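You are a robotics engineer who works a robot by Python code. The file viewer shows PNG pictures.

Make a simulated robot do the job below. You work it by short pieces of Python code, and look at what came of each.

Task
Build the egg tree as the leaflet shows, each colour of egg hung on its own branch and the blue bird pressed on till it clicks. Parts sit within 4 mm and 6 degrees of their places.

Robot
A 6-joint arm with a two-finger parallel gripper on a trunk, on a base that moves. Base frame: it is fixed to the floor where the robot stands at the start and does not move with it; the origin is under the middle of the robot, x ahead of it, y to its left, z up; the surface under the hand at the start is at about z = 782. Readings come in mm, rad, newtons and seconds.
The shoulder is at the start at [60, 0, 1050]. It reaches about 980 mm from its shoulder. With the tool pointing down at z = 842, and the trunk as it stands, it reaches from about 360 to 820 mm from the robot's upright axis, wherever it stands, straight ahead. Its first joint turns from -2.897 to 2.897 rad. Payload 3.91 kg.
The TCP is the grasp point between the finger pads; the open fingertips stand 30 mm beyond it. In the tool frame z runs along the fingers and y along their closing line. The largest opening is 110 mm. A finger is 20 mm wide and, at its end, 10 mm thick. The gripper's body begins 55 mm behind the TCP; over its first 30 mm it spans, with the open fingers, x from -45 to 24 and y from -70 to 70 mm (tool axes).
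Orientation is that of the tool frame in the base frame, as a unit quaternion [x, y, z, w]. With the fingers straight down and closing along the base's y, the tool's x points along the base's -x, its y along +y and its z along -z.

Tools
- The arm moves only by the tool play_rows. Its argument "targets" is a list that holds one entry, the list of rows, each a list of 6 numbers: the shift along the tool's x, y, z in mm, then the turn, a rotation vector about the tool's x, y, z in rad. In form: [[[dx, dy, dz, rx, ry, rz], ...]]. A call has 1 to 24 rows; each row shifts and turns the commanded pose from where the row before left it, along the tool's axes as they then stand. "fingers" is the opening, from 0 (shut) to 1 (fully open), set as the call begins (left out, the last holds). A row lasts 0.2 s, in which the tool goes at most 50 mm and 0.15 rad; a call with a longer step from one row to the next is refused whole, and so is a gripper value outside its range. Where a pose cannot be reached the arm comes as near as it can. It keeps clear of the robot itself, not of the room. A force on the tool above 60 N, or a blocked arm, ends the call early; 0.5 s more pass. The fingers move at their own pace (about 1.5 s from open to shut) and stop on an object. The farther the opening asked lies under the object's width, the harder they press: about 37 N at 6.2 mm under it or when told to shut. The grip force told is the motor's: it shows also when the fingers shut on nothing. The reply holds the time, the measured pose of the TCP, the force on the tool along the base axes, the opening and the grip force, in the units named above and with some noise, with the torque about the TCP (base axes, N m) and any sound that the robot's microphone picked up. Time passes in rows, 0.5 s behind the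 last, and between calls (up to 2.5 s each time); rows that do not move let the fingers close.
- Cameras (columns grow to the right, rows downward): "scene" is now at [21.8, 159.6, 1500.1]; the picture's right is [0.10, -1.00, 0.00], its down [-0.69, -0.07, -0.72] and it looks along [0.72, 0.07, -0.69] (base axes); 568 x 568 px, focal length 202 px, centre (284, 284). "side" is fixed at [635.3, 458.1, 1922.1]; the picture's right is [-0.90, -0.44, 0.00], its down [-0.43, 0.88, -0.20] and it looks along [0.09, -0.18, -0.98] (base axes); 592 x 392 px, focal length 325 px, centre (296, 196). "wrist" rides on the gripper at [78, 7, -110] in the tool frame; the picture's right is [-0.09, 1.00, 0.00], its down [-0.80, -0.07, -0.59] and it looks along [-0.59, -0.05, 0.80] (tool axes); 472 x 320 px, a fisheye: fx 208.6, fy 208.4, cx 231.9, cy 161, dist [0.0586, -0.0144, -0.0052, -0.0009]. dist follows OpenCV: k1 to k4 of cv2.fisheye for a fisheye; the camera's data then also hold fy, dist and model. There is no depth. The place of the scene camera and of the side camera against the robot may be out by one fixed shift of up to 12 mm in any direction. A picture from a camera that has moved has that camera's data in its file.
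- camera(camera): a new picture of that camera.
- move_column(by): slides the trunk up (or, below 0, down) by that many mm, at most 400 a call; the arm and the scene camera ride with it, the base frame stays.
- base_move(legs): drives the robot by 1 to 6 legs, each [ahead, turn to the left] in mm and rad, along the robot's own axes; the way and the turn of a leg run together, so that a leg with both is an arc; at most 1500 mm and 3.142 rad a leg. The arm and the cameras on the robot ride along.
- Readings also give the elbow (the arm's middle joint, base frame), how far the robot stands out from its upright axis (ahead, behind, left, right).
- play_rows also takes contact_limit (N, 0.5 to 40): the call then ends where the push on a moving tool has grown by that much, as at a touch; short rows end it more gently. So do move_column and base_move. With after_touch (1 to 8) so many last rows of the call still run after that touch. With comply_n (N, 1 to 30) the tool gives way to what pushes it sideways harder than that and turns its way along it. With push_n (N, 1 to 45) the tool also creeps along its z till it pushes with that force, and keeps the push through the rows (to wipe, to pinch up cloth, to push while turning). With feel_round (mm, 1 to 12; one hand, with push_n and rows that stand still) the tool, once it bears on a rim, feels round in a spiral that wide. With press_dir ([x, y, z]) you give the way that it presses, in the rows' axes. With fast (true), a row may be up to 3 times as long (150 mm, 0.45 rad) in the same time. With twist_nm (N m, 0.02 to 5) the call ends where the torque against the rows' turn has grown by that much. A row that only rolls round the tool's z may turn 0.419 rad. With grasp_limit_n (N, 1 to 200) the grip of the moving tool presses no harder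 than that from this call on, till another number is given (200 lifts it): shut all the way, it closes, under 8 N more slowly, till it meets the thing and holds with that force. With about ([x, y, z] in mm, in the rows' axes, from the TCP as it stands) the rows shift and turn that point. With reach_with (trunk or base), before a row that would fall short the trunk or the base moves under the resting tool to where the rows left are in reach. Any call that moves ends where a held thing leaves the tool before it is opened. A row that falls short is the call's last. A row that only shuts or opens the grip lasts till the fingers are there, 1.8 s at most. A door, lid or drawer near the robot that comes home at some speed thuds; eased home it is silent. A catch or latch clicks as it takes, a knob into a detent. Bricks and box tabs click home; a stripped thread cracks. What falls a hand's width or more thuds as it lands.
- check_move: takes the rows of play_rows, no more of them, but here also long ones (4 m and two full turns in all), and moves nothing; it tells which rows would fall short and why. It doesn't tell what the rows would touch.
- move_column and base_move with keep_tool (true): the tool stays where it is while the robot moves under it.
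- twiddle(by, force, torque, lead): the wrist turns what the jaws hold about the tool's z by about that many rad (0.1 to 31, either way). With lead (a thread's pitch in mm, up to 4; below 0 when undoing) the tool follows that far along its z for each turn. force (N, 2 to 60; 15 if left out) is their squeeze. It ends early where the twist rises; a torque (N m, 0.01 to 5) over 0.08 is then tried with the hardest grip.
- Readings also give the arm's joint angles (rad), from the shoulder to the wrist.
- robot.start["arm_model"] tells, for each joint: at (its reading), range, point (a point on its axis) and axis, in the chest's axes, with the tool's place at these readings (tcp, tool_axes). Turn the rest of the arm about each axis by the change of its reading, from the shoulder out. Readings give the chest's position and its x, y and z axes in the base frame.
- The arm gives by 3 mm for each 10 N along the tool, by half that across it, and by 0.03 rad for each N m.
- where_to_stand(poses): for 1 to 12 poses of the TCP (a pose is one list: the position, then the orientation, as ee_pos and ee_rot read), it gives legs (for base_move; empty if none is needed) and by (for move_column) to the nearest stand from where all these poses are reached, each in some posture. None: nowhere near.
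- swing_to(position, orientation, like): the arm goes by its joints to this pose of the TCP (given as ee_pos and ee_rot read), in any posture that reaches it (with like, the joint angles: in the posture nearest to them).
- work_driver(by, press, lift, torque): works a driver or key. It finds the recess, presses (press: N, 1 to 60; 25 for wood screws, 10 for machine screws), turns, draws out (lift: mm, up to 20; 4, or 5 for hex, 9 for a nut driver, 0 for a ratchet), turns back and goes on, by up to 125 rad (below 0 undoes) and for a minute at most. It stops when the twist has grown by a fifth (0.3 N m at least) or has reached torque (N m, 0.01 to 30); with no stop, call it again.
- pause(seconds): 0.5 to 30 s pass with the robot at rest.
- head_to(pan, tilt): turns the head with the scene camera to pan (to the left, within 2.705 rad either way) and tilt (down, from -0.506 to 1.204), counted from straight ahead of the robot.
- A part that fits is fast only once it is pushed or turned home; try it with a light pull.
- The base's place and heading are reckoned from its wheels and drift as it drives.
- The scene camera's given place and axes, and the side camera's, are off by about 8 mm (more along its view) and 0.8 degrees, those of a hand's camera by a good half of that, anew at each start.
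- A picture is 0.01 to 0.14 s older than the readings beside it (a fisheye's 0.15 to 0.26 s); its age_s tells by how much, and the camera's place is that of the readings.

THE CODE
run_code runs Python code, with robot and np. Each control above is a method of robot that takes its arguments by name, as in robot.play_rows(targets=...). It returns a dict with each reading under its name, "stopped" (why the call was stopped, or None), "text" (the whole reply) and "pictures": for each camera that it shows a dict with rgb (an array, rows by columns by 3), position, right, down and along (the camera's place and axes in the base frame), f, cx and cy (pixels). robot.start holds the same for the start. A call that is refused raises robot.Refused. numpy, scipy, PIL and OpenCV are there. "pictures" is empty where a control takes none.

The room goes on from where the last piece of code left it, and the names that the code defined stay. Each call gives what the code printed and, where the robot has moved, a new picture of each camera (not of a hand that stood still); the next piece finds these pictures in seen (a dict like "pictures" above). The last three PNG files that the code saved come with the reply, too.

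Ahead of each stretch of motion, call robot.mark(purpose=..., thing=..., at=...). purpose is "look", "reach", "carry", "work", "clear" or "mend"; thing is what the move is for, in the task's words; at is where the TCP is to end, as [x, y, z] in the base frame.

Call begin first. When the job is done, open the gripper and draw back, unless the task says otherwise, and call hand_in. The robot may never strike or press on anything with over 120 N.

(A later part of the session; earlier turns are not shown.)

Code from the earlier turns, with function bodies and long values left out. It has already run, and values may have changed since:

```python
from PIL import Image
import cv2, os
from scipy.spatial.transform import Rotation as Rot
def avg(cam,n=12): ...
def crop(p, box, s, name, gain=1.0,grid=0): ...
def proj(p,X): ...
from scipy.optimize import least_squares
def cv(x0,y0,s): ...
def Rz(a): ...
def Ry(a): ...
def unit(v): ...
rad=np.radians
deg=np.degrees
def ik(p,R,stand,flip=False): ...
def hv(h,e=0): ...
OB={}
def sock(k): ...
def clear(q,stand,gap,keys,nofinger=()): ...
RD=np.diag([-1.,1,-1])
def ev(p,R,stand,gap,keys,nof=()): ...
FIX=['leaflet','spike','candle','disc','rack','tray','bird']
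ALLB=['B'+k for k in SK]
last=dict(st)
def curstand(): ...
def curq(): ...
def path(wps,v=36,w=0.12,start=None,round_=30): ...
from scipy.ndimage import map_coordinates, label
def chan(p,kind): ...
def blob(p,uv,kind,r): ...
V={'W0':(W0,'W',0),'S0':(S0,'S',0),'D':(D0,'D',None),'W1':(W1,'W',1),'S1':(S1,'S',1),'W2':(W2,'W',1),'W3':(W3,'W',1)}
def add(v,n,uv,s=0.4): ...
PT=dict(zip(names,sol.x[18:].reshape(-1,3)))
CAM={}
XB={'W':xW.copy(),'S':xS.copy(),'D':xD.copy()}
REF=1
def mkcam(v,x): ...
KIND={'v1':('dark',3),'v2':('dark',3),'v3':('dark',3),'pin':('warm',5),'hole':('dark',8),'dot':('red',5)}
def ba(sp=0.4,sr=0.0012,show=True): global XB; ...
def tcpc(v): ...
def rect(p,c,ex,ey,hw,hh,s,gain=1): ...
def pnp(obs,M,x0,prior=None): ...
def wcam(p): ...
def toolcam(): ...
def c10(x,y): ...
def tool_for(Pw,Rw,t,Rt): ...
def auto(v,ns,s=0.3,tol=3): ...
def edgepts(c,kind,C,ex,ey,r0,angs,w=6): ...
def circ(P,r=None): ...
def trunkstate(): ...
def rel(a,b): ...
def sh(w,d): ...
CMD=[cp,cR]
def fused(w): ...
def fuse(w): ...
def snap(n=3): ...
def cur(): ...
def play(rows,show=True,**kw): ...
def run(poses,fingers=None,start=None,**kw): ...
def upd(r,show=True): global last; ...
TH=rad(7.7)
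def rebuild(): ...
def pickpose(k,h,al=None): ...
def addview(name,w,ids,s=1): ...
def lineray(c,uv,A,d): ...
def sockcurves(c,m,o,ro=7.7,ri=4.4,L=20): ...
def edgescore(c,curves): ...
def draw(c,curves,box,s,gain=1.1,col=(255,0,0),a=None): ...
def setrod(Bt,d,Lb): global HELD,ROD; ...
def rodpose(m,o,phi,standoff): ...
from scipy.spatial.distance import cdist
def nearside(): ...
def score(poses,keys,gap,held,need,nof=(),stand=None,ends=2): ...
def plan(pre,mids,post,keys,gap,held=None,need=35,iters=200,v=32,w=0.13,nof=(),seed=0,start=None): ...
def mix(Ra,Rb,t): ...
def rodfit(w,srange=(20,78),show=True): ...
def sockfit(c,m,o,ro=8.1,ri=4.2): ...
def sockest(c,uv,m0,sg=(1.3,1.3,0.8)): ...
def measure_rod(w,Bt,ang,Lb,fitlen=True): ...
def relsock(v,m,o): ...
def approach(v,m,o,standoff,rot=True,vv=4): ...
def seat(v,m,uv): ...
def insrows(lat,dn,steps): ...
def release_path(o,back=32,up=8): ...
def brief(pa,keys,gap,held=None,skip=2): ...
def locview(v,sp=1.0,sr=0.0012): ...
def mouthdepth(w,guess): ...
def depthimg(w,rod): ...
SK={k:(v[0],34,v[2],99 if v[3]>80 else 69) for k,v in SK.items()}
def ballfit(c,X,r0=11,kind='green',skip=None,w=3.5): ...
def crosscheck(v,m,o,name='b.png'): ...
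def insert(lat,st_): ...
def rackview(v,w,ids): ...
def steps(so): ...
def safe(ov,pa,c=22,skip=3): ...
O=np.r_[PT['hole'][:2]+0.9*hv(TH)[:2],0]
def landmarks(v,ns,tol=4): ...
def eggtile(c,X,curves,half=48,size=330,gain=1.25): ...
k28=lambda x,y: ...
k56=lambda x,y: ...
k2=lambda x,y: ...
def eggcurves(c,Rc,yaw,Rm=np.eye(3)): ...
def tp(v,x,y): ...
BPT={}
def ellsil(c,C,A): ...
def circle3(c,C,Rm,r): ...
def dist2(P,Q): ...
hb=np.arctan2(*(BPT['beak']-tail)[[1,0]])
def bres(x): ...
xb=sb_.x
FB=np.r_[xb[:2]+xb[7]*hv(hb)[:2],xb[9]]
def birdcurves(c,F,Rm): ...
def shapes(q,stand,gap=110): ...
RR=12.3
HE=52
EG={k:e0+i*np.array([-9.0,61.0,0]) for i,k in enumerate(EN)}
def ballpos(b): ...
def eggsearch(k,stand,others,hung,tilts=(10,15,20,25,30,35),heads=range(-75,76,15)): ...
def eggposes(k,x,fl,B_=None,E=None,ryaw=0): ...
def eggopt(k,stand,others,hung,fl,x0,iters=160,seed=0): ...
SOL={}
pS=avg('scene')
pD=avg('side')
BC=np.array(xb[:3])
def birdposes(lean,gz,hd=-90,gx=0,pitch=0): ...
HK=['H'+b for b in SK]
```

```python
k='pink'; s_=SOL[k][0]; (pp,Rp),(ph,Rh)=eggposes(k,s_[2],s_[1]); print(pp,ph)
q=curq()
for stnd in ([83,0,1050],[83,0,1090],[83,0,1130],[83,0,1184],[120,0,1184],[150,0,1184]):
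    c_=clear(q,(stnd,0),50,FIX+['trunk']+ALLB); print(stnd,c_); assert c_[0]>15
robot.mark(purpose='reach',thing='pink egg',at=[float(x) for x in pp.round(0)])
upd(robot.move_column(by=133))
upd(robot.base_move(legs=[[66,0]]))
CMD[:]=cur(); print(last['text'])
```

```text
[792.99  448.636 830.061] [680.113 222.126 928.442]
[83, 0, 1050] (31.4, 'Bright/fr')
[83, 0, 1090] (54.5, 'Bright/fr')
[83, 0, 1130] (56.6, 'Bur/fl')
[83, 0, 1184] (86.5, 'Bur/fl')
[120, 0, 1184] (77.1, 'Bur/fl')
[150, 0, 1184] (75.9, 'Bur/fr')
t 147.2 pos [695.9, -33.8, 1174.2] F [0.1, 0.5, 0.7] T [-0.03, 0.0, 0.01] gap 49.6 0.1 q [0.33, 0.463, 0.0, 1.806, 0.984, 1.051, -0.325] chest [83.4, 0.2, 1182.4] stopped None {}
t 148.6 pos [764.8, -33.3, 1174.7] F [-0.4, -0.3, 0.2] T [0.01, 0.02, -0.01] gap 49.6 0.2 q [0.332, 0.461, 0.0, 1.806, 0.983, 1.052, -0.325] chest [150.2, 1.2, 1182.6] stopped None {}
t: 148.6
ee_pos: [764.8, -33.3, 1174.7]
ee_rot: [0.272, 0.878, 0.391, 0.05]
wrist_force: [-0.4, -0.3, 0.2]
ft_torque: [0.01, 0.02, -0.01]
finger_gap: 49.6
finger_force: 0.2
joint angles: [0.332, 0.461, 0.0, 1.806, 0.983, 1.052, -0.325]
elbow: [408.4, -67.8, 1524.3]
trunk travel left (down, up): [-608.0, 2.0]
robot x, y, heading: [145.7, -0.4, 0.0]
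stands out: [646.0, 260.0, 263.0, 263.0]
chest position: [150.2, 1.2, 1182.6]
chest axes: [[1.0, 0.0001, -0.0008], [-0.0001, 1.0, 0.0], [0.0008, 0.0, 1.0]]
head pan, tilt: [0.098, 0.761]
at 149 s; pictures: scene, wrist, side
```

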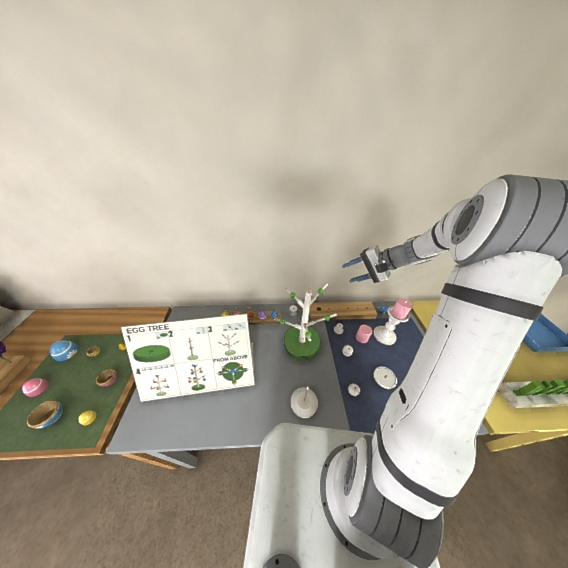

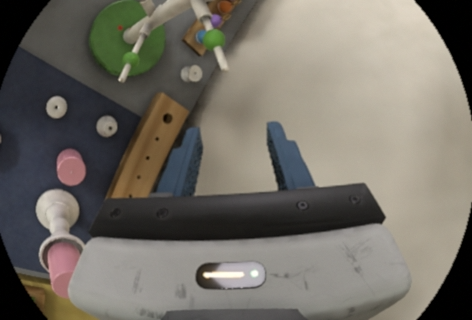

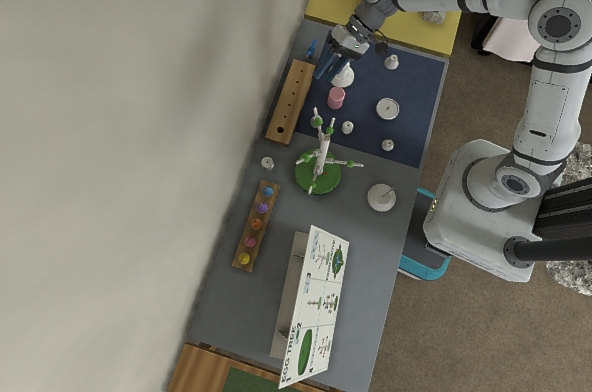

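```python
print(list(V.keys()),REF)
V['W60']=(snap(6),'W',1); V['S60']=(avg('scene',16),'S',1); V['D60']=(avg('side',16),'D',None)
landmarks('W60',['dot','gob','v1','v2','v3','h1','h3','tbase','pin']); locview('W60',1,.003)
for v in('S60','D60'): CAM[v]=mkcam(v,XB)
def treecurves(c,BP=None):
    out=[]
    for b in SK:
        m_,o_,l_=sock(b); B_=ballpos(b) if BP is None else BP[b]; out+=[ellsil(c,B_,np.eye(3)*11),proj(c,[B_+11*o_,B_+37.3*o_])]
    return out
Image.fromarray(draw(CAM['W60'],treecurves(CAM['W60']),(70,0,270,130),5,1.2)).save('w.png')
Image.fromarray(draw(CAM['S60'],treecurves(CAM['S60']),(215,270,350,365),8,1.0)).save('s.png')
Image.fromarray(draw(CAM['D60'],treecurves(CAM['D60']),(230,95,375,275),6,1.2)).save('d.png')
```

```text
['W0', 'S0', 'D', 'W1', 'S1', 'W2', 'W3', 'W4', 'W5', 'W6', 'W11', 'W12', 'W15', 'W16', 'W17', 'W18', 'W19', 'W24', 'W25', 'W26', 'W27', 'W28', 'W30', 'W33', 'W34', 'W35', 'W36', 'W32', 'W37', 'W38', 'W39', 'W42', 'W43', 'W44', 'W47', 'W46', 'W41', 'W48', 'W52', 'W53', 'W54', 'W56', 'W57', 'W59', 'W55'] 1
W60 dot [118.2  26.6] [1.46 0.78] 
W60 gob [194.3  72.5] [0.32 0.35] 
W60 v2 [ 54.2 106.8] [1.45 0.13] 
W60 v3 [108.4 127.7] [1.53 0.15] 
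W60 h1 [155.8 138.6] [ 0.8  -0.07] 
W60 h3 [137.7 176.9] [ 0.54 -0.2 ] 
W60 tbase [166.  117.6] [0.87 0.35] 
W60 corr [-0.189  0.305 -1.994] [ 1.266 -2.11  -1.242] cost 6.4
at 149 s; pictures: w.png, s.png, d.png
```

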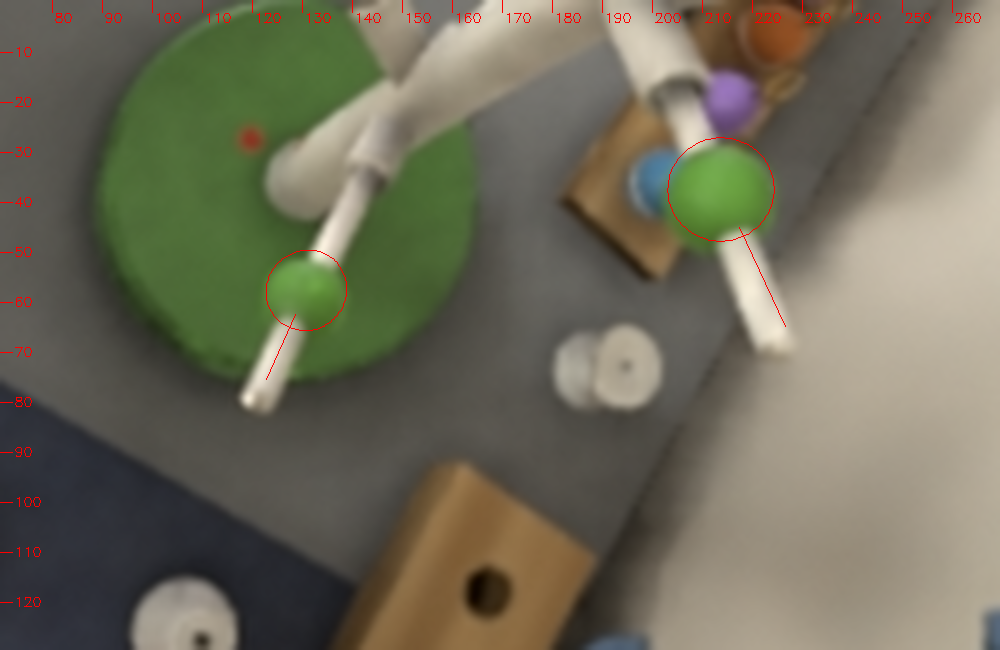

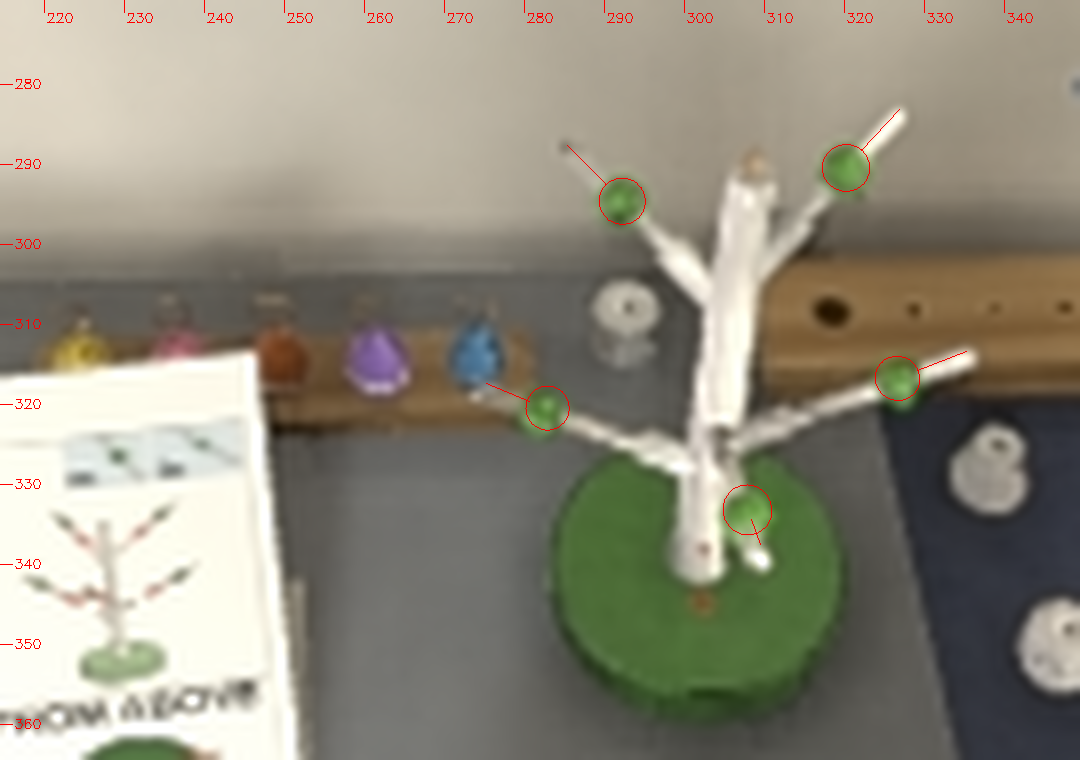

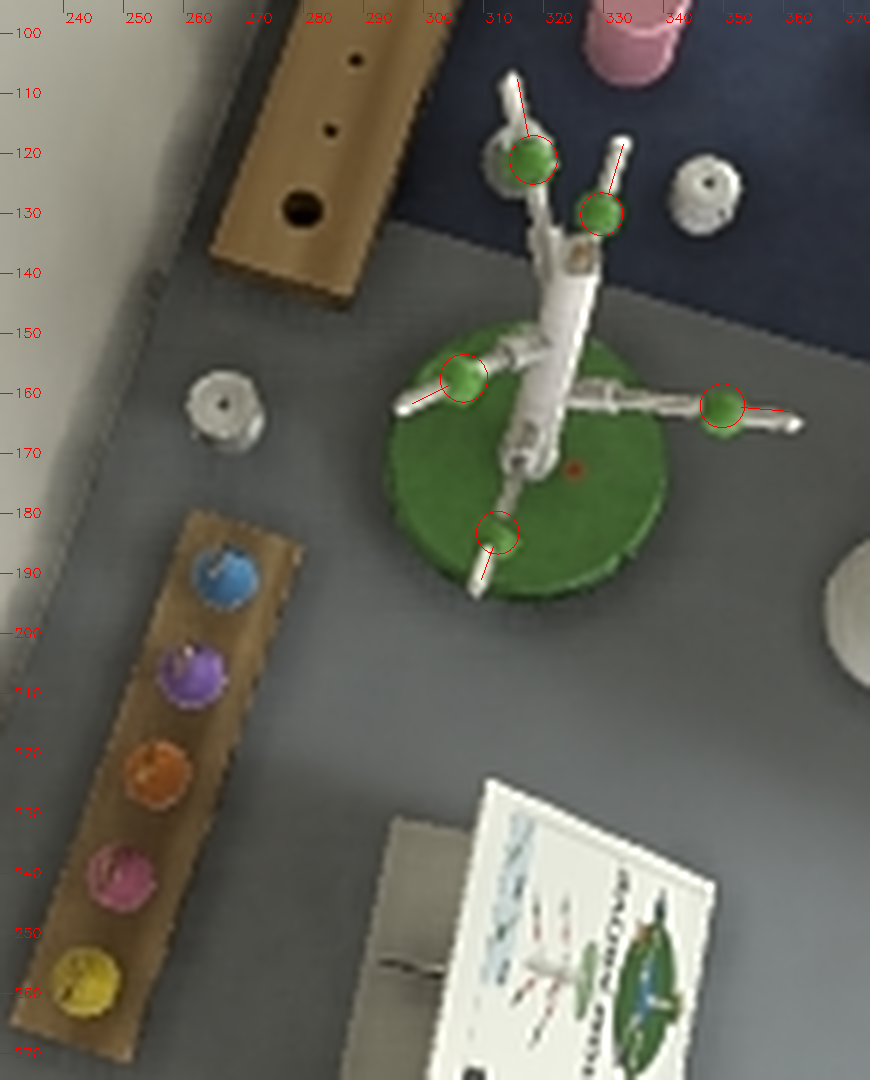

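```python
fS=cv(215,270,8); fD=cv(230,95,6); fW=cv(70,0,5)
tips={'ul':((567,148),(402,409),None),'ur':((900,114),(512,76),(775,345)),'left':((476,393),(476,590),None),'right':((971,357),(622,141),(257,402)),'front':((762,563),(796,424),None)}
for b,(a1,a2,a3) in tips.items():
    add('S60','T'+b,fS(*a1),.5); add('D60','T'+b,fD(*a2),.5)
    if a3: add('W60','T'+b,fW(*a3),.8)
    for v in ('S60','D60'):
        add(v,'G'+b,blob(CAM[v],proj(CAM[v],ballpos(b)),'gb',4.6 if v=='S60' else 6),.35 if b in('ul','ur','right') else .6)
    if a3: add('W60','G'+b,ballfit(CAM['W60'],ballpos(b),skip=sock(b)[1])[0],.5)
for v in('S60','D60'):
    KIND['dot']=('red',3); auto(v,['dot'])
    KIND['tbase']=('dark',4 if v=='S60' else 5.5); auto(v,['tbase'])
    for n_ in('gob','v2','v3','v1'): KIND[n_]=('dark',2.2); auto(v,[n_],tol=1.2)
ba(0.7,0.003,show=['T'+b for b in SK]+['G'+b for b in SK])
for b in SK:
    d_=PT['T'+b]-sock(b)[0]; print(b,(PT['G'+b]-ballpos(b)).round(1),(PT['T'+b]-ballpos(b)-37.3*sock(b)[1]).round(1),'head',deg(np.arctan2(d_[1],d_[0])-TH).round(1),'elev',deg(np.arctan2(d_[2],np.hypot(*d_[:2]))).round(1),np.linalg.norm(d_).round(1),np.linalg.norm(PT['T'+b]-PT['G'+b]).round(1))
```

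```text
S60 dot [302.4 344.8] [-0.16 -0.66] 
S60 tbase [318.7 308.8] [-0.18 -0.17] 
S60 gob [293.1 308. ] [0.18 0.06] 
S60 v2 [348.3 348.2] [0.12 0.17] 
S60 v3 [339.7 325.3] [-0.3  -0.01] 
S60 v1 [354.6 387.4] [0.21 0.08] 
D60 dot [325.4 172.9] [-0.22 -0.06] 
D60 tbase [280.1 129.7] [-0.06 -0.25] 
D60 gob [266.8 162.1] [ 0.03 -0.21] 
D60 v2 [347.7 125.1] [ 0.04 -0.06] 
D60 v3 [316.8 117.8] [-0.54  2.09] REJECT
D60 v1 [388.9 142.9] [ 0.09 -0.19] 
cost 157.6 n 641 W [-1.58  -0.882 -0.379] [ 0.475  3.442 -4.446] sd [0.198 0.399 0.309] [1.115 0.956 0.978] {'st0': array([ 1.974,  1.233, -0.002])}
Tul [ 738.4  207.8 1083. ] sd [1.8 1.4 3.4] {'S60': 0.2, 'D60': 0.1}
Gul [ 719.7  179.1 1069.6] sd [1.3 1.1 2.6] {'S60': 0.1, 'D60': 0.0}
Tur [ 759.3   49.9 1105.8] sd [1.1 1.  1.5] {'S60': 0.5, 'D60': 0.4, 'W60': 0.1}
Gur [ 737.3   74.5 1086.5] sd [0.8 0.8 1.2] {'S60': 0.3, 'D60': 0.2, 'W60': 0.2}
Tleft [677.1 244.1 966.7] sd [1.7 1.4 4. ] {'S60': 0.2, 'D60': 0.2}
Gleft [675.9 211.7 955.9] sd [2.  1.7 4.7] {'S60': 0.0, 'D60': 0.0}
Tright [711.6  -1.  988.5] sd [1.  0.9 2.4] {'S60': 0.2, 'D60': 0.2, 'W60': 0.3}
Gright [705.7  32.8 971.7] sd [0.7 0.7 1.6] {'S60': 0.2, 'D60': 0.1, 'W60': 0.2}
Tfront [ 569.6  105.6 1007.3] sd [1.5 1.6 3.6] {'S60': 0.4, 'D60': 0.4}
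Gfront [604.1 109.2 990.6] sd [1.8 2.  4.4] {'S60': 0.9, 'D60': 0.8}
front [-1.2 -0.4 -3.9] [-5.2  0.1 -8. ] head -180.5 elev 28.5 99.2 38.6
left [-5.1  2.9  1.4] [ 0.4  4.7 -8.7] head 89.4 elev 28.3 98.4 34.2
right [ 1.1 -1.3 -2.8] [ 2.9 -4.4 -6.8] head -88.5 elev 29.2 99.5 38.2
ul [-0.7  0.8  0.4] [ 4.4  1.7 -7.1] head 53.3 elev 27.4 68.5 36.8
ur [ 2.  -0.  -2.7] [ 3.3 -1.8 -4.2] head -54.3 elev 29.5 69.8 38.3
at 149 s; pictures: none, as the robot has not moved
```

```python
sock0=sock; OLD={b:(sock0(b),ballpos(b)) for b in SK}
BD={'front':(179.7,28.8),'left':(89.6,28.8),'right':(-88.7,29.2),'ul':(54,28.5),'ur':(-54.4,29.3)}
def sock(b):
    m_,o_,l_=sock0(b); return m_-[0,0,.3],hv(TH+rad(BD[b][0]),rad(BD[b][1])),l_
for b in SK:
    (m_,o_,l_),B0=OLD[b]; Rr=Rot.align_vectors([sock(b)[1]],[o_])[0].as_matrix()
    P_=OB['B'+b]; P_[:,:3]=m_+(P_[:,:3]-m_)@Rr.T; OB['H'+b][:,:3]+=ballpos(b)-B0
    print(b,ballpos(b).round(1),(sock(b)[0]+sock(b)[1]*l_).round(1))
stand=curstand(); order=['pink','purple','blue','orange','yellow']; BEST={}
for i,k in enumerate(order):
    s=SOL[k][0]; BEST[k]=eggopt(k,stand,order[i+1:],order[:i],s[1],s[2],iters=200); print(k,BEST[k])
Image.fromarray(np.hstack([crop(CAM['S60'],(175,350,260,400),12,None)])).save('s.png')
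```

```text
front [602.5 109.5 989.4] [ 570.   105.3 1007.4]
left [680.9 211.7 949.4] [676.8 244.1 967.4]
right [706.1  31.6 969.8] [711.2  -0.6 988. ]
ul [ 722.2  179.2 1066.3] [ 737.7  208.1 1084.1]
ur [ 736.5   73.9 1086.7] [ 758.9   50.2 1105. ]
pink (np.float64(18.4), 180, array([-5.8, 11.6, -2.3, -3. , -6.4, -3.4]), ((42.9, '_pick/fore', 0.66), (24.6, '_hang/fl6', 0.46), 5.1, 6.7))
purple (np.float64(23.4), 180, array([ -1.6,  21. ,  -1.4,   0.9, -12.3,  -1.1]), ((41.2, '_pick/fore', 0.25), (35.4, '_hang/rail', 0.91), 6.5, 7.4))
blue (np.float64(24.2), 180, array([-58.5,  31.3,   1.9,   0.8,  -1.3,  -0.9]), ((32.6, '_pick/fore', 0.82), (26.6, '_hang/fl2', 0.37), 8.3, 25.3))
orange (np.float64(21.4), 0, array([-8.7,  1.2, -0.9,  1.5,  2.6,  1.3]), ((42.2, 'wall/rail', 0.85), (24.9, '_hang/cam', 0.77), 5.5, 42.2))
yellow (np.float64(28.7), 180, array([21.7,  9.6, -1.8, -8.2, -9.9,  1.3]), ((37.1, '_pick/fore', 0.82), (44.0, '_hang/rail', 0.35), 7.5, 99))
at 149 s; pictures: s.png
```

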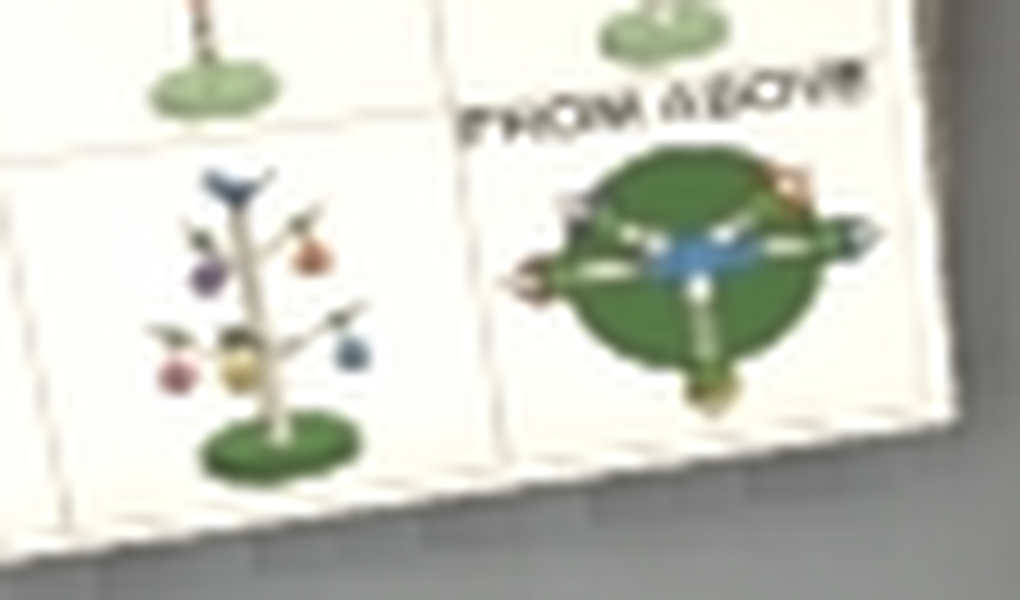

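```python
k='pink'; (pp,Rp),(ph,Rh)=eggposes(k,BEST[k][2],BEST[k][1])
TREE=['trunk']+ALLB
keys=FIX+TREE
pre=pp-62*Rp[:,2]
pa=plan([],[((765,130,1215),mix(CMD[1],Rp,.3)),((790,370,1110),mix(CMD[1],Rp,.85))],[(pp-130*Rp[:,2],Rp),(pre,Rp)],keys,50,need=42)
ov=brief(pa,keys,50)
for x in ov: print(*x)
```

```text
plan score 70.5 199
n 22 max dq 0.15 min lim 0.79 clear [(32.8, 'leaflet/cam'), (41.4, 'leaflet/cam'), (42.0, 'Bur/fr')] held None
0 [ 766.  -20. 1178.] [ 0.3   0.46  1.78  0.93  1.06 -0.3 ] 0.05 0.79 (66.0, 'Bur/fr') None
1 [ 768.    6. 1184.] [ 0.23  0.46  1.73  0.83  1.09 -0.26] 0.1 0.84 (52.4, 'Bur/fr') None
2 [ 771.   32. 1191.] [ 0.17  0.47  1.67  0.73  1.12 -0.22] 0.1 0.88 (44.4, 'Bur/fr') None
3 [ 774.   58. 1195.] [ 0.1   0.48  1.62  0.65  1.15 -0.18] 0.08 0.86 (42.0, 'Bur/fr') None
4 [ 777.   85. 1191.] [ 0.04  0.5   1.58  0.6   1.15 -0.16] 0.06 0.86 (43.8, 'Bur/fr') None
5 [ 781.  112. 1179.] [-0.02  0.52  1.58  0.58  1.11 -0.14] 0.06 0.9 (51.1, 'Bur/fr') None
6 [ 785.  140. 1164.] [-0.07  0.54  1.57  0.57  1.06 -0.12] 0.05 0.95 (58.7, 'Bur/fr') None
7 [ 789.  167. 1148.] [-0.13  0.57  1.56  0.55  1.01 -0.09] 0.05 1.0 (61.0, 'Bul/fl') None
8 [ 793.  195. 1133.] [-0.18  0.61  1.55  0.53  0.96 -0.07] 0.05 1.02 (46.5, 'Bul/fr') None
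9 [ 797.  222. 1118.] [-0.23  0.64  1.52  0.51  0.92 -0.03] 0.05 1.04 (44.4, 'Bul/fr') None
10 [ 801.  250. 1103.] [-0.28  0.68  1.49  0.49  0.89  0.  ] 0.05 1.08 (48.6, 'Bul/fr2') None
11 [ 805.  277. 1087.] [-0.33  0.73  1.45  0.46  0.86  0.04] 0.05 1.12 (48.2, 'Bul/rail') None
12 [ 809.  305. 1072.] [-0.38  0.78  1.39  0.42  0.84  0.09] 0.05 1.17 (46.5, 'Bul/rail') None
13 [ 812.  333. 1057.] [-0.42  0.83  1.33  0.38  0.83  0.14] 0.06 1.18 (51.6, 'wall/rail') None
14 [ 816.  360. 1042.] [-0.46  0.88  1.26  0.34  0.83  0.19] 0.07 1.17 (45.6, 'wall/rail') None
15 [ 815.  385. 1025.] [-0.51  0.93  1.21  0.28  0.81  0.26] 0.07 1.13 (44.8, 'wall/rail') None
16 [ 807.  405. 1006.] [-0.56  0.96  1.2   0.19  0.78  0.36] 0.11 1.1 (51.9, 'wall/rail') None
17 [790. 422. 986.] [-0.62  0.98  1.22  0.06  0.73  0.52] 0.15 1.08 (57.7, 'leaflet/cam') None
18 [777. 435. 963.] [-0.66  1.01  1.22 -0.06  0.71  0.66] 0.14 1.05 (41.4, 'leaflet/cam') None
19 [772. 442. 936.] [-0.69  1.06  1.2  -0.13  0.69  0.74] 0.08 1.0 (32.8, 'leaflet/cam') None
20 [776. 445. 906.] [-0.69  1.13  1.16 -0.15  0.68  0.76] 0.06 0.93 (42.5, 'leaflet/cam') None
21 [779. 446. 891.] [-0.69  1.16  1.13 -0.15  0.67  0.76] 0.03 0.9 (53.2, 'leaflet/cam') None
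at 149 s; pictures: none, as the robot has not moved
```

```python
safe(ov,pa,30)
robot.mark(purpose='reach',thing='pink egg',at=[float(x) for x in pp.round(0)])
r=run(pa+[pa[-1]],start=CMD)
V['W61']=(snap(6),'W',1); c=mkcam('W61',XB); CAM['W61']=c
cs=sum([eggcurves(c,EG[j]+[0,0,HE],TH) for j in EG],[])
Image.fromarray(draw(c,cs,(120,20,360,190),5,1.2)).save('w.png')
crop(c,(180,40,290,140),10,'w2.png',1.25,grid=10)
```

```text
t 153.5 pos [776.8, 444.8, 891.5] F [-0.4, -0.1, -0.2] T [-0.02, 0.02, 0.01] gap 49.6 0.1 q [-0.691, 1.157, 0.0, 1.136, -0.147, 0.668, 0.756] chest [149.8, -0.0, 1183.1] stopped None {}
at 154 s; pictures: scene, wrist, side, w.png, w2.png
```

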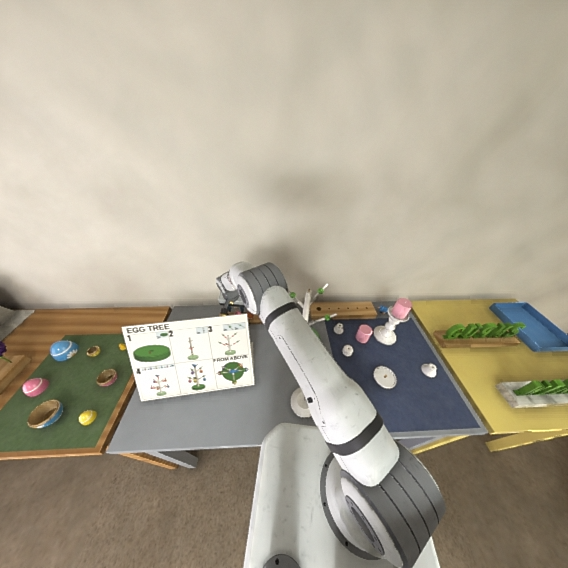

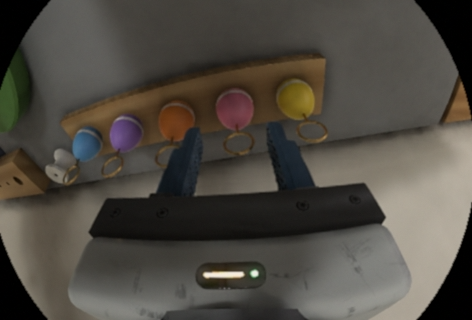

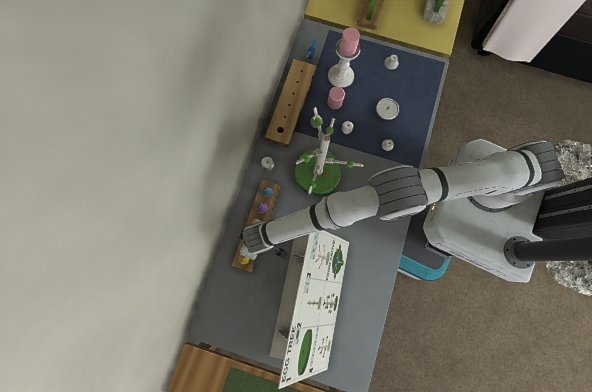

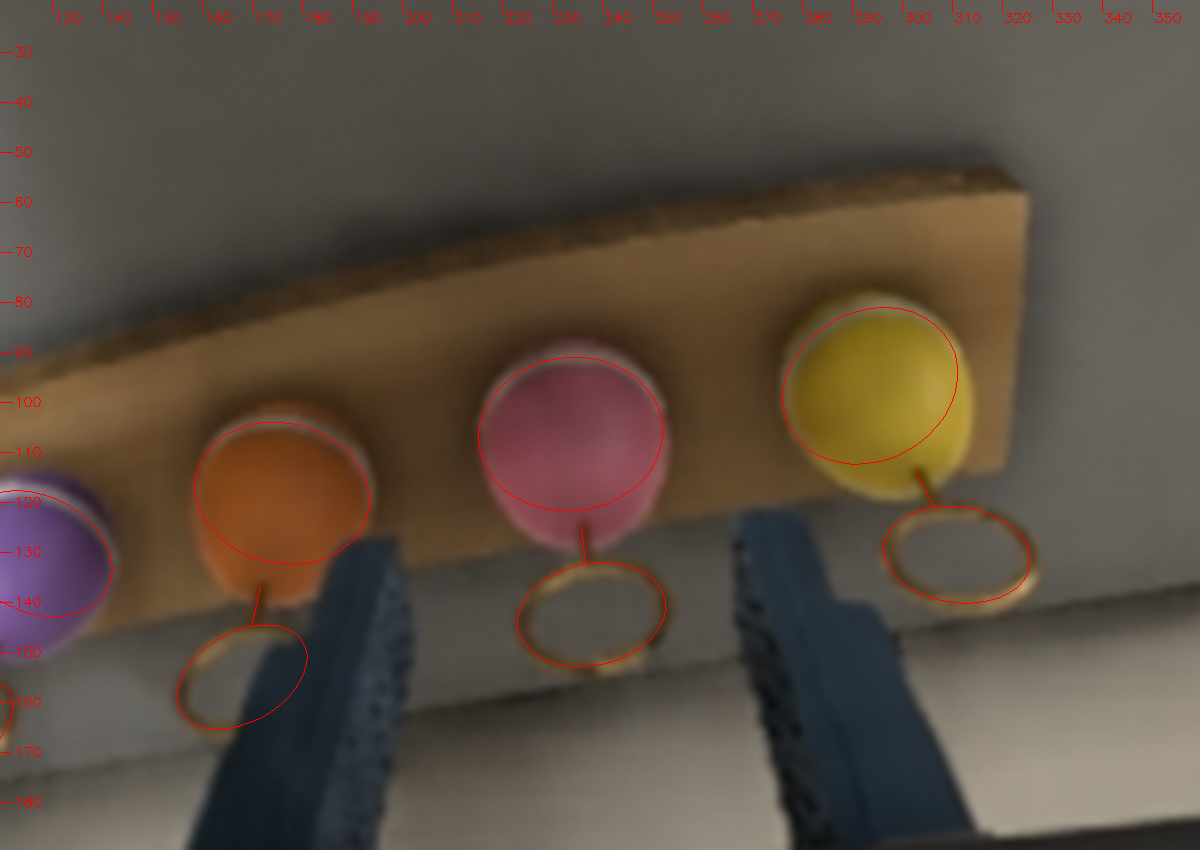

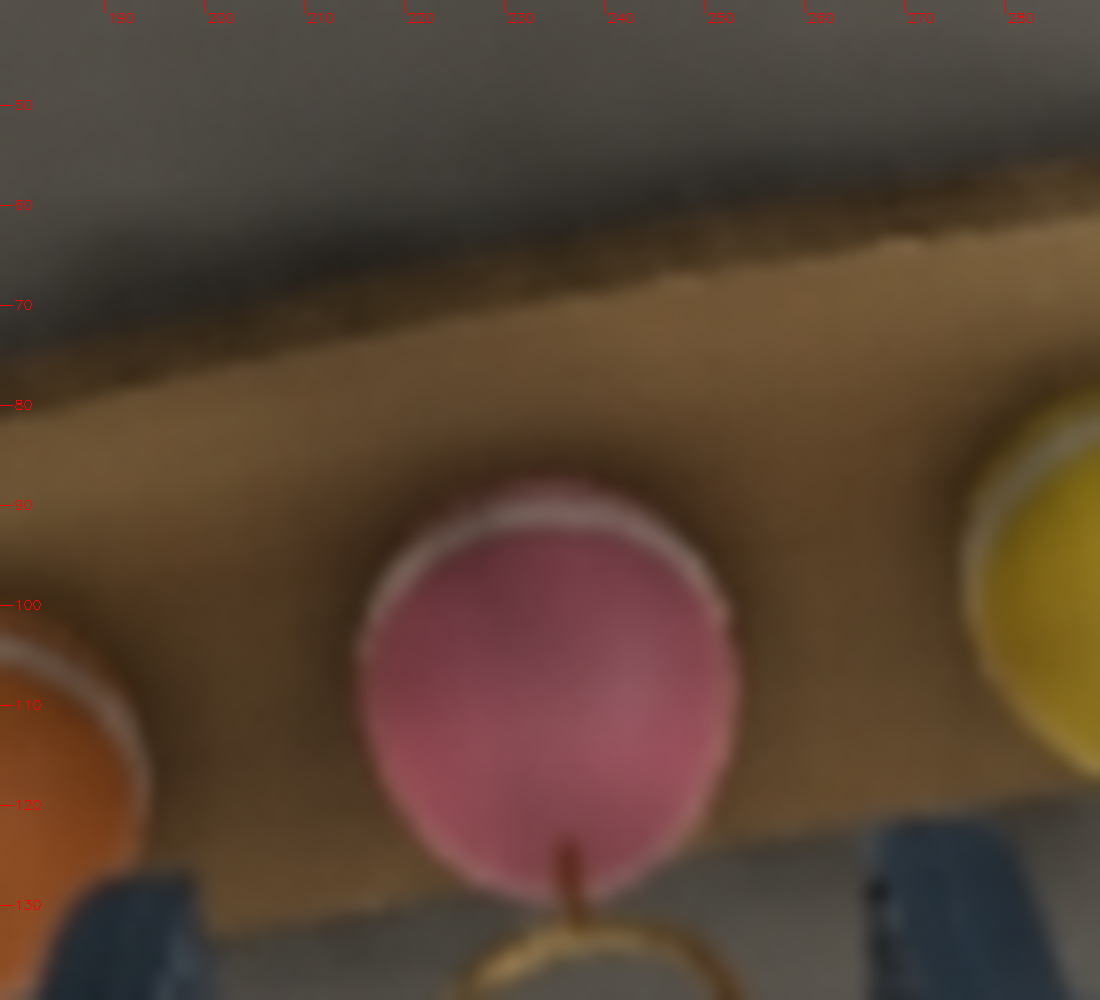

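```python
GE=np.array([2.5,0,24.5])
k='pink'; (pp,Rp),(ph,Rh)=eggposes(k,BEST[k][2],BEST[k][1],E=EG[k]+[0,.4,0])
pa_,Ra_=tcpc('W61'); off=CMD[0]-pa_; print('off',off,deg(Rot.from_matrix(Ra_.T@CMD[1]).as_rotvec()))
r=run(path([(pp+.5*off,Rp)],v=15,start=CMD),start=CMD)
print(cur()[0]-pp)
r=play([[0,0,0,0,0,0]],fingers=0,grasp_limit_n=8)
V['W62']=(snap(4),'W',1); c=mkcam('W62',XB); CAM['W62']=c
cs=sum([eggcurves(c,EG[j]+[0,0,HE],TH) for j in EG],[])
Image.fromarray(draw(c,cs,(120,60,360,200),5,1.3)).save('w.png')
```

```text
off [ 2.216  0.858 -1.255] [0.036 0.019 0.272]
t 155.1 pos [789.3, 449.7, 830.4] F [0.3, 0.1, 0.3] T [0.0, -0.04, -0.02] gap 49.6 0.0 q [-0.682, 1.306, 0.0, 0.998, -0.147, 0.656, 0.749] chest [149.9, 0.1, 1183.1] stopped None {}
[-1.221 -0.374  0.407]
t 156.5 pos [789.8, 450.0, 830.5] F [-0.4, -0.1, -0.1] T [-0.01, -0.02, 0.03] gap 35.9 7.7 q [-0.682, 1.307, 0.0, 0.993, -0.145, 0.661, 0.749] chest [149.9, -0.0, 1183.0] stopped None {'mean force': [-0.05, 0.12, -0.17]}
at 157 s; pictures: scene, wrist, side, w.png
```

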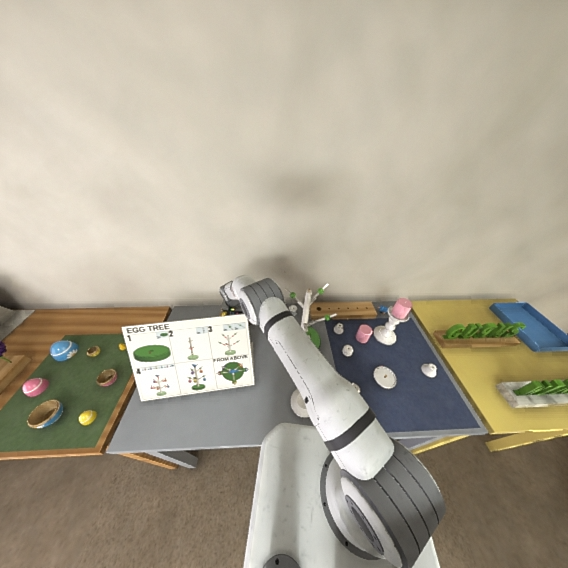

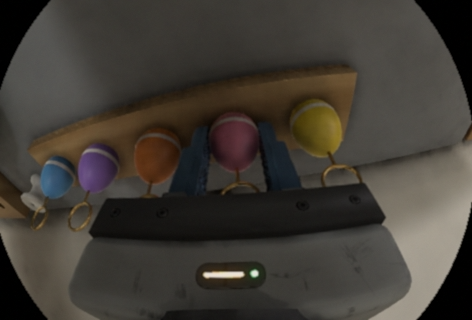

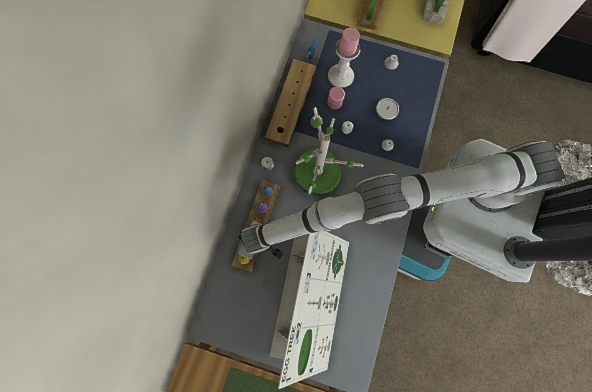

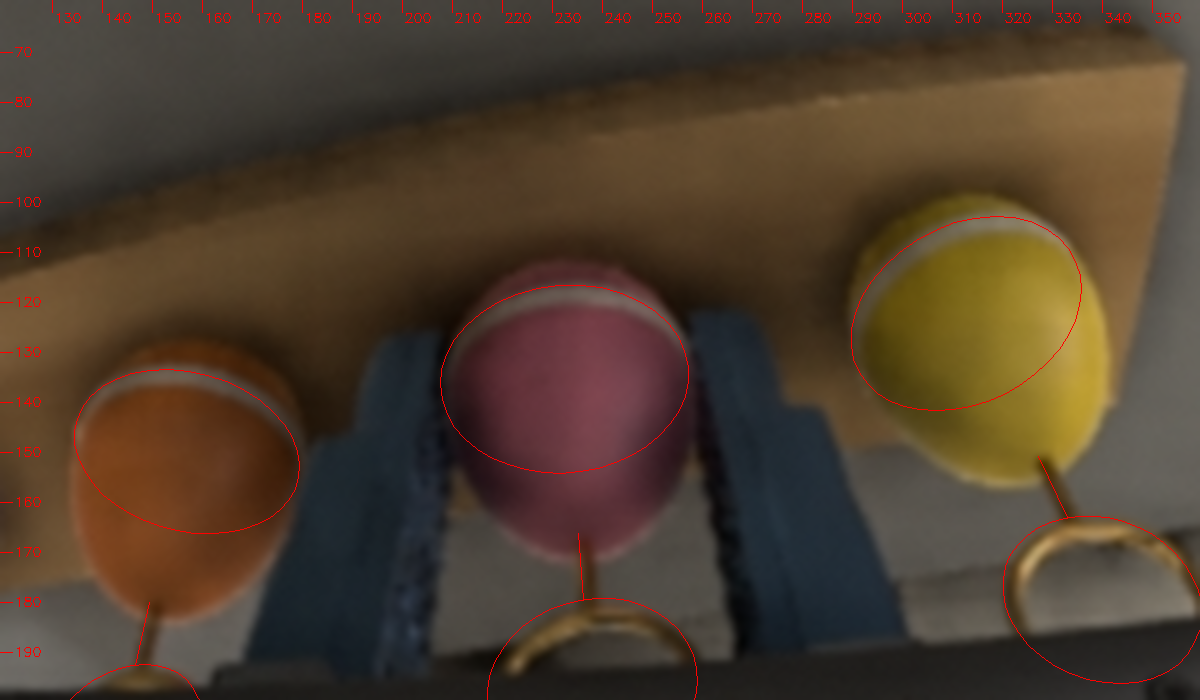

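```python
def ringpts(c,Rc,Rm,R0=None,w=4.5,angs=np.arange(0,360,12),thr=6):
    # Rm columns: ring normal, ring horizontal, egg up
    R0=R0 or RR; a=c['f64']; ch=(a[...,0]-a[...,2])/(a.mean(2)+10)*100; out=[]
    for t in rad(angs):
        P=lambda t:proj(c,Rc+R0*(np.cos(t)*Rm[:,1]+np.sin(t)*Rm[:,2]))
        g=P(t); tn=unit(P(t+.02)-P(t-.02)); nn=np.array([-tn[1],tn[0]]); s=np.linspace(-w,w,int(w*8)+1); uv=g+s[:,None]*nn
        v=map_coordinates(ch,[uv[:,1],uv[:,0]],order=3,mode='nearest'); i=v.argmax()
        if i<5 or i>len(s)-6: continue
        lo=max(v[:i].min(),v[i:].min())
        if v[i]-lo<thr: continue
        wt=np.clip(v-(lo+v[i])/2,0,None)*(np.abs(s-s[i])<2.5); out.append(g+nn*(wt*s).sum()/wt.sum())
    return np.array(out)
def ringres(c,Rc,Rm,R0,pts):
    t=np.linspace(0,2*np.pi,181)[:,None]; Q=proj(c,Rc+R0*(np.cos(t)*Rm[:,1]+np.sin(t)*Rm[:,2])); T=np.gradient(Q,axis=0); T/=np.linalg.norm(T,axis=1)[:,None]
    i=cdist(pts,Q).argmin(1); d=pts-Q[i]; return d[:,0]*T[i,1]-d[:,1]*T[i,0]
RP={}; ims=[]
for v in('W61','W62'):
    a=crop(CAM[v],(20,100,380,240),3.5,None,1.3,grid=20)
    for j in EG:
        P_=ringpts(CAM[v],EG[j]+[0,0,HE+1],Rz(TH),12)
        if len(P_)>4:
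            RP[v,j]=P_
            for u_ in P_: cv2.circle(a,tuple(np.round((u_+.5-[20,100])*3.5).astype(int)),1,(0,255,255),-1)
    ims.append(a)
Image.fromarray(np.vstack(ims)).save('w.png')
crop(CAM['W61'],(35,95,165,195),8,'w2.png',1.3); crop(CAM['W62'],(10,120,140,240),8,'w3.png',1.3)
print({k_:len(v_) for k_,v_ in RP.items()})
```

```text
{('W61', 'blue'): 30, ('W61', 'purple'): 30, ('W61', 'orange'): 21, ('W61', 'pink'): 30, ('W61', 'yellow'): 28, ('W62', 'blue'): 30, ('W62', 'purple'): 30, ('W62', 'orange'): 8, ('W62', 'pink'): 11, ('W62', 'yellow'): 19}
at 157 s; pictures: w.png, w2.png, w3.png
```

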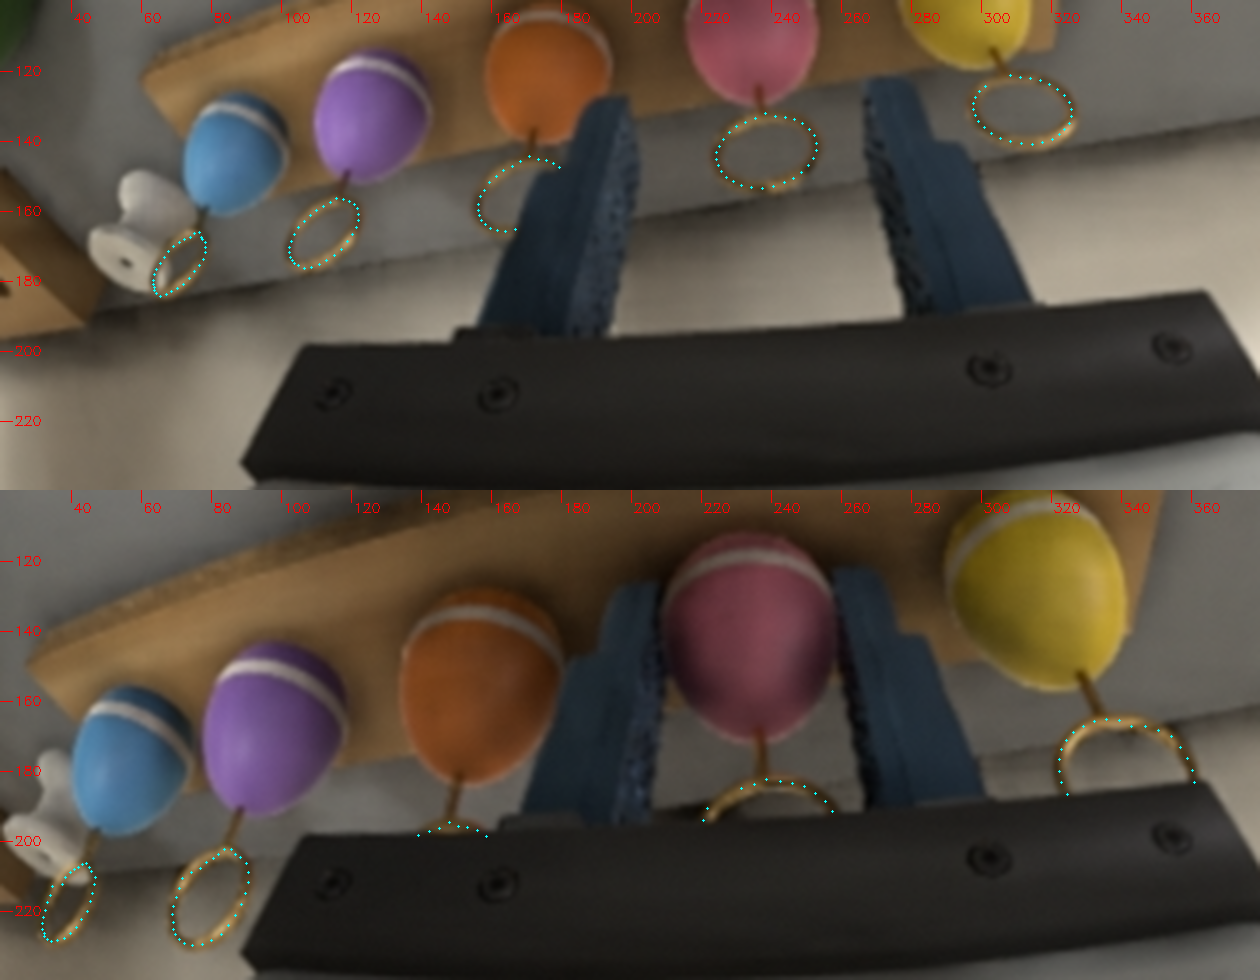

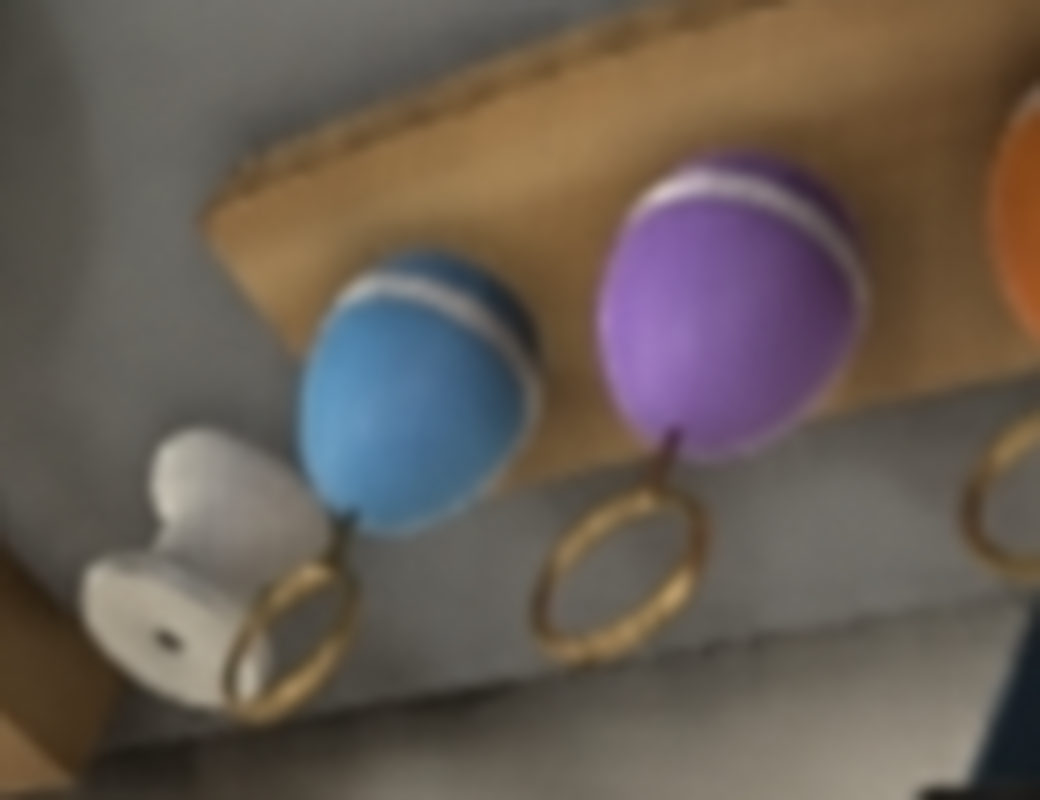

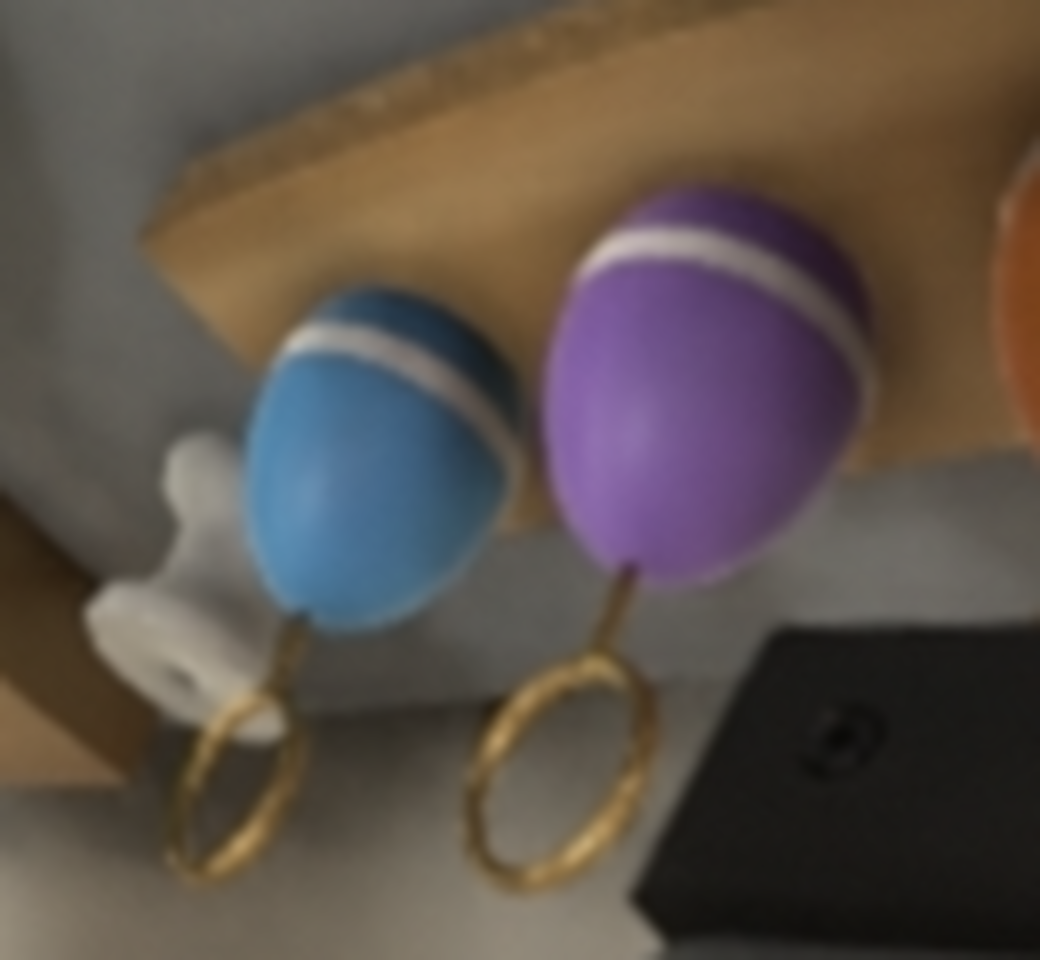

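```python
f1=cv(120,20,5); f2=cv(120,60,5); g1=cv(35,95,8); g2=cv(10,120,8)
ST={('W61','yellow'):f1(917,470),('W61','pink'):f1(582,524),('W61','orange'):f1(262,585),('W61','purple'):g1(674,430),('W61','blue'):g1(349,514),
    ('W62','yellow'):f2(1042,459),('W62','orange'):f2(155,603),('W62','purple'):g2(630,568),('W62','blue'):g2(299,616)}
GP={'W61':g1(166,640),'W62':g2(180,682)}; TF={'W61':g1(199,222),'W62':g2(139,242)}
names=list(EG.keys())
def f(x):
    cm={'W61':mkcam('W61',dict(XB,W61=x[:6])),'W62':mkcam('W62',dict(XB,W62=x[6:12]))}
    E=lambda j,z:np.array([x[12],x[13],z])+names.index(j)*x[14]*hv(TH+np.pi/2+x[15])
    r=[x[:3]/1,x[3:6]/.003,x[6:9]/1,x[9:12]/.003]
    for (v,j),P_ in RP.items():
        if (v,j)!=('W62','pink'): r.append(ringres(cm[v],E(j,x[16]),Rz(TH+x[19+names.index(j)]),x[17],P_)/.5)
    for (v,j),u_ in ST.items(): r.append((proj(cm[v],E(j,x[18]))-u_)/.5)
    for v in cm: r+=[(proj(cm[v],PT['gob'])-GP[v])/.5,(proj(cm[v],PT['trF'])-TF[v])/1.]
    return np.concatenate(r)
s=least_squares(f,np.r_[np.zeros(12),821.2,267,61.6,0,858,12.3,834,np.zeros(5)],x_scale='jac',loss='soft_l1')
sd=np.sqrt(np.diag(np.linalg.inv(s.jac.T@s.jac))); print(s.cost,s.x[:12],s.x[12:19],sd[12:19],deg(s.x[19:]))
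XE=s.x.copy()
```

```text
42.35247864764361 [-0.245 -0.098 -0.45  -0.002  0.001  0.001 -0.243 -0.783 -0.005  0.001
 -0.001  0.002] [822.632 265.541  62.321   0.012 857.68   11.992 833.472] [2.151 2.829 0.978 0.002 1.549 0.195 1.922] [0.972 0.544 0.794 0.86  0.631]
at 157 s; pictures: none, as the robot has not moved
```

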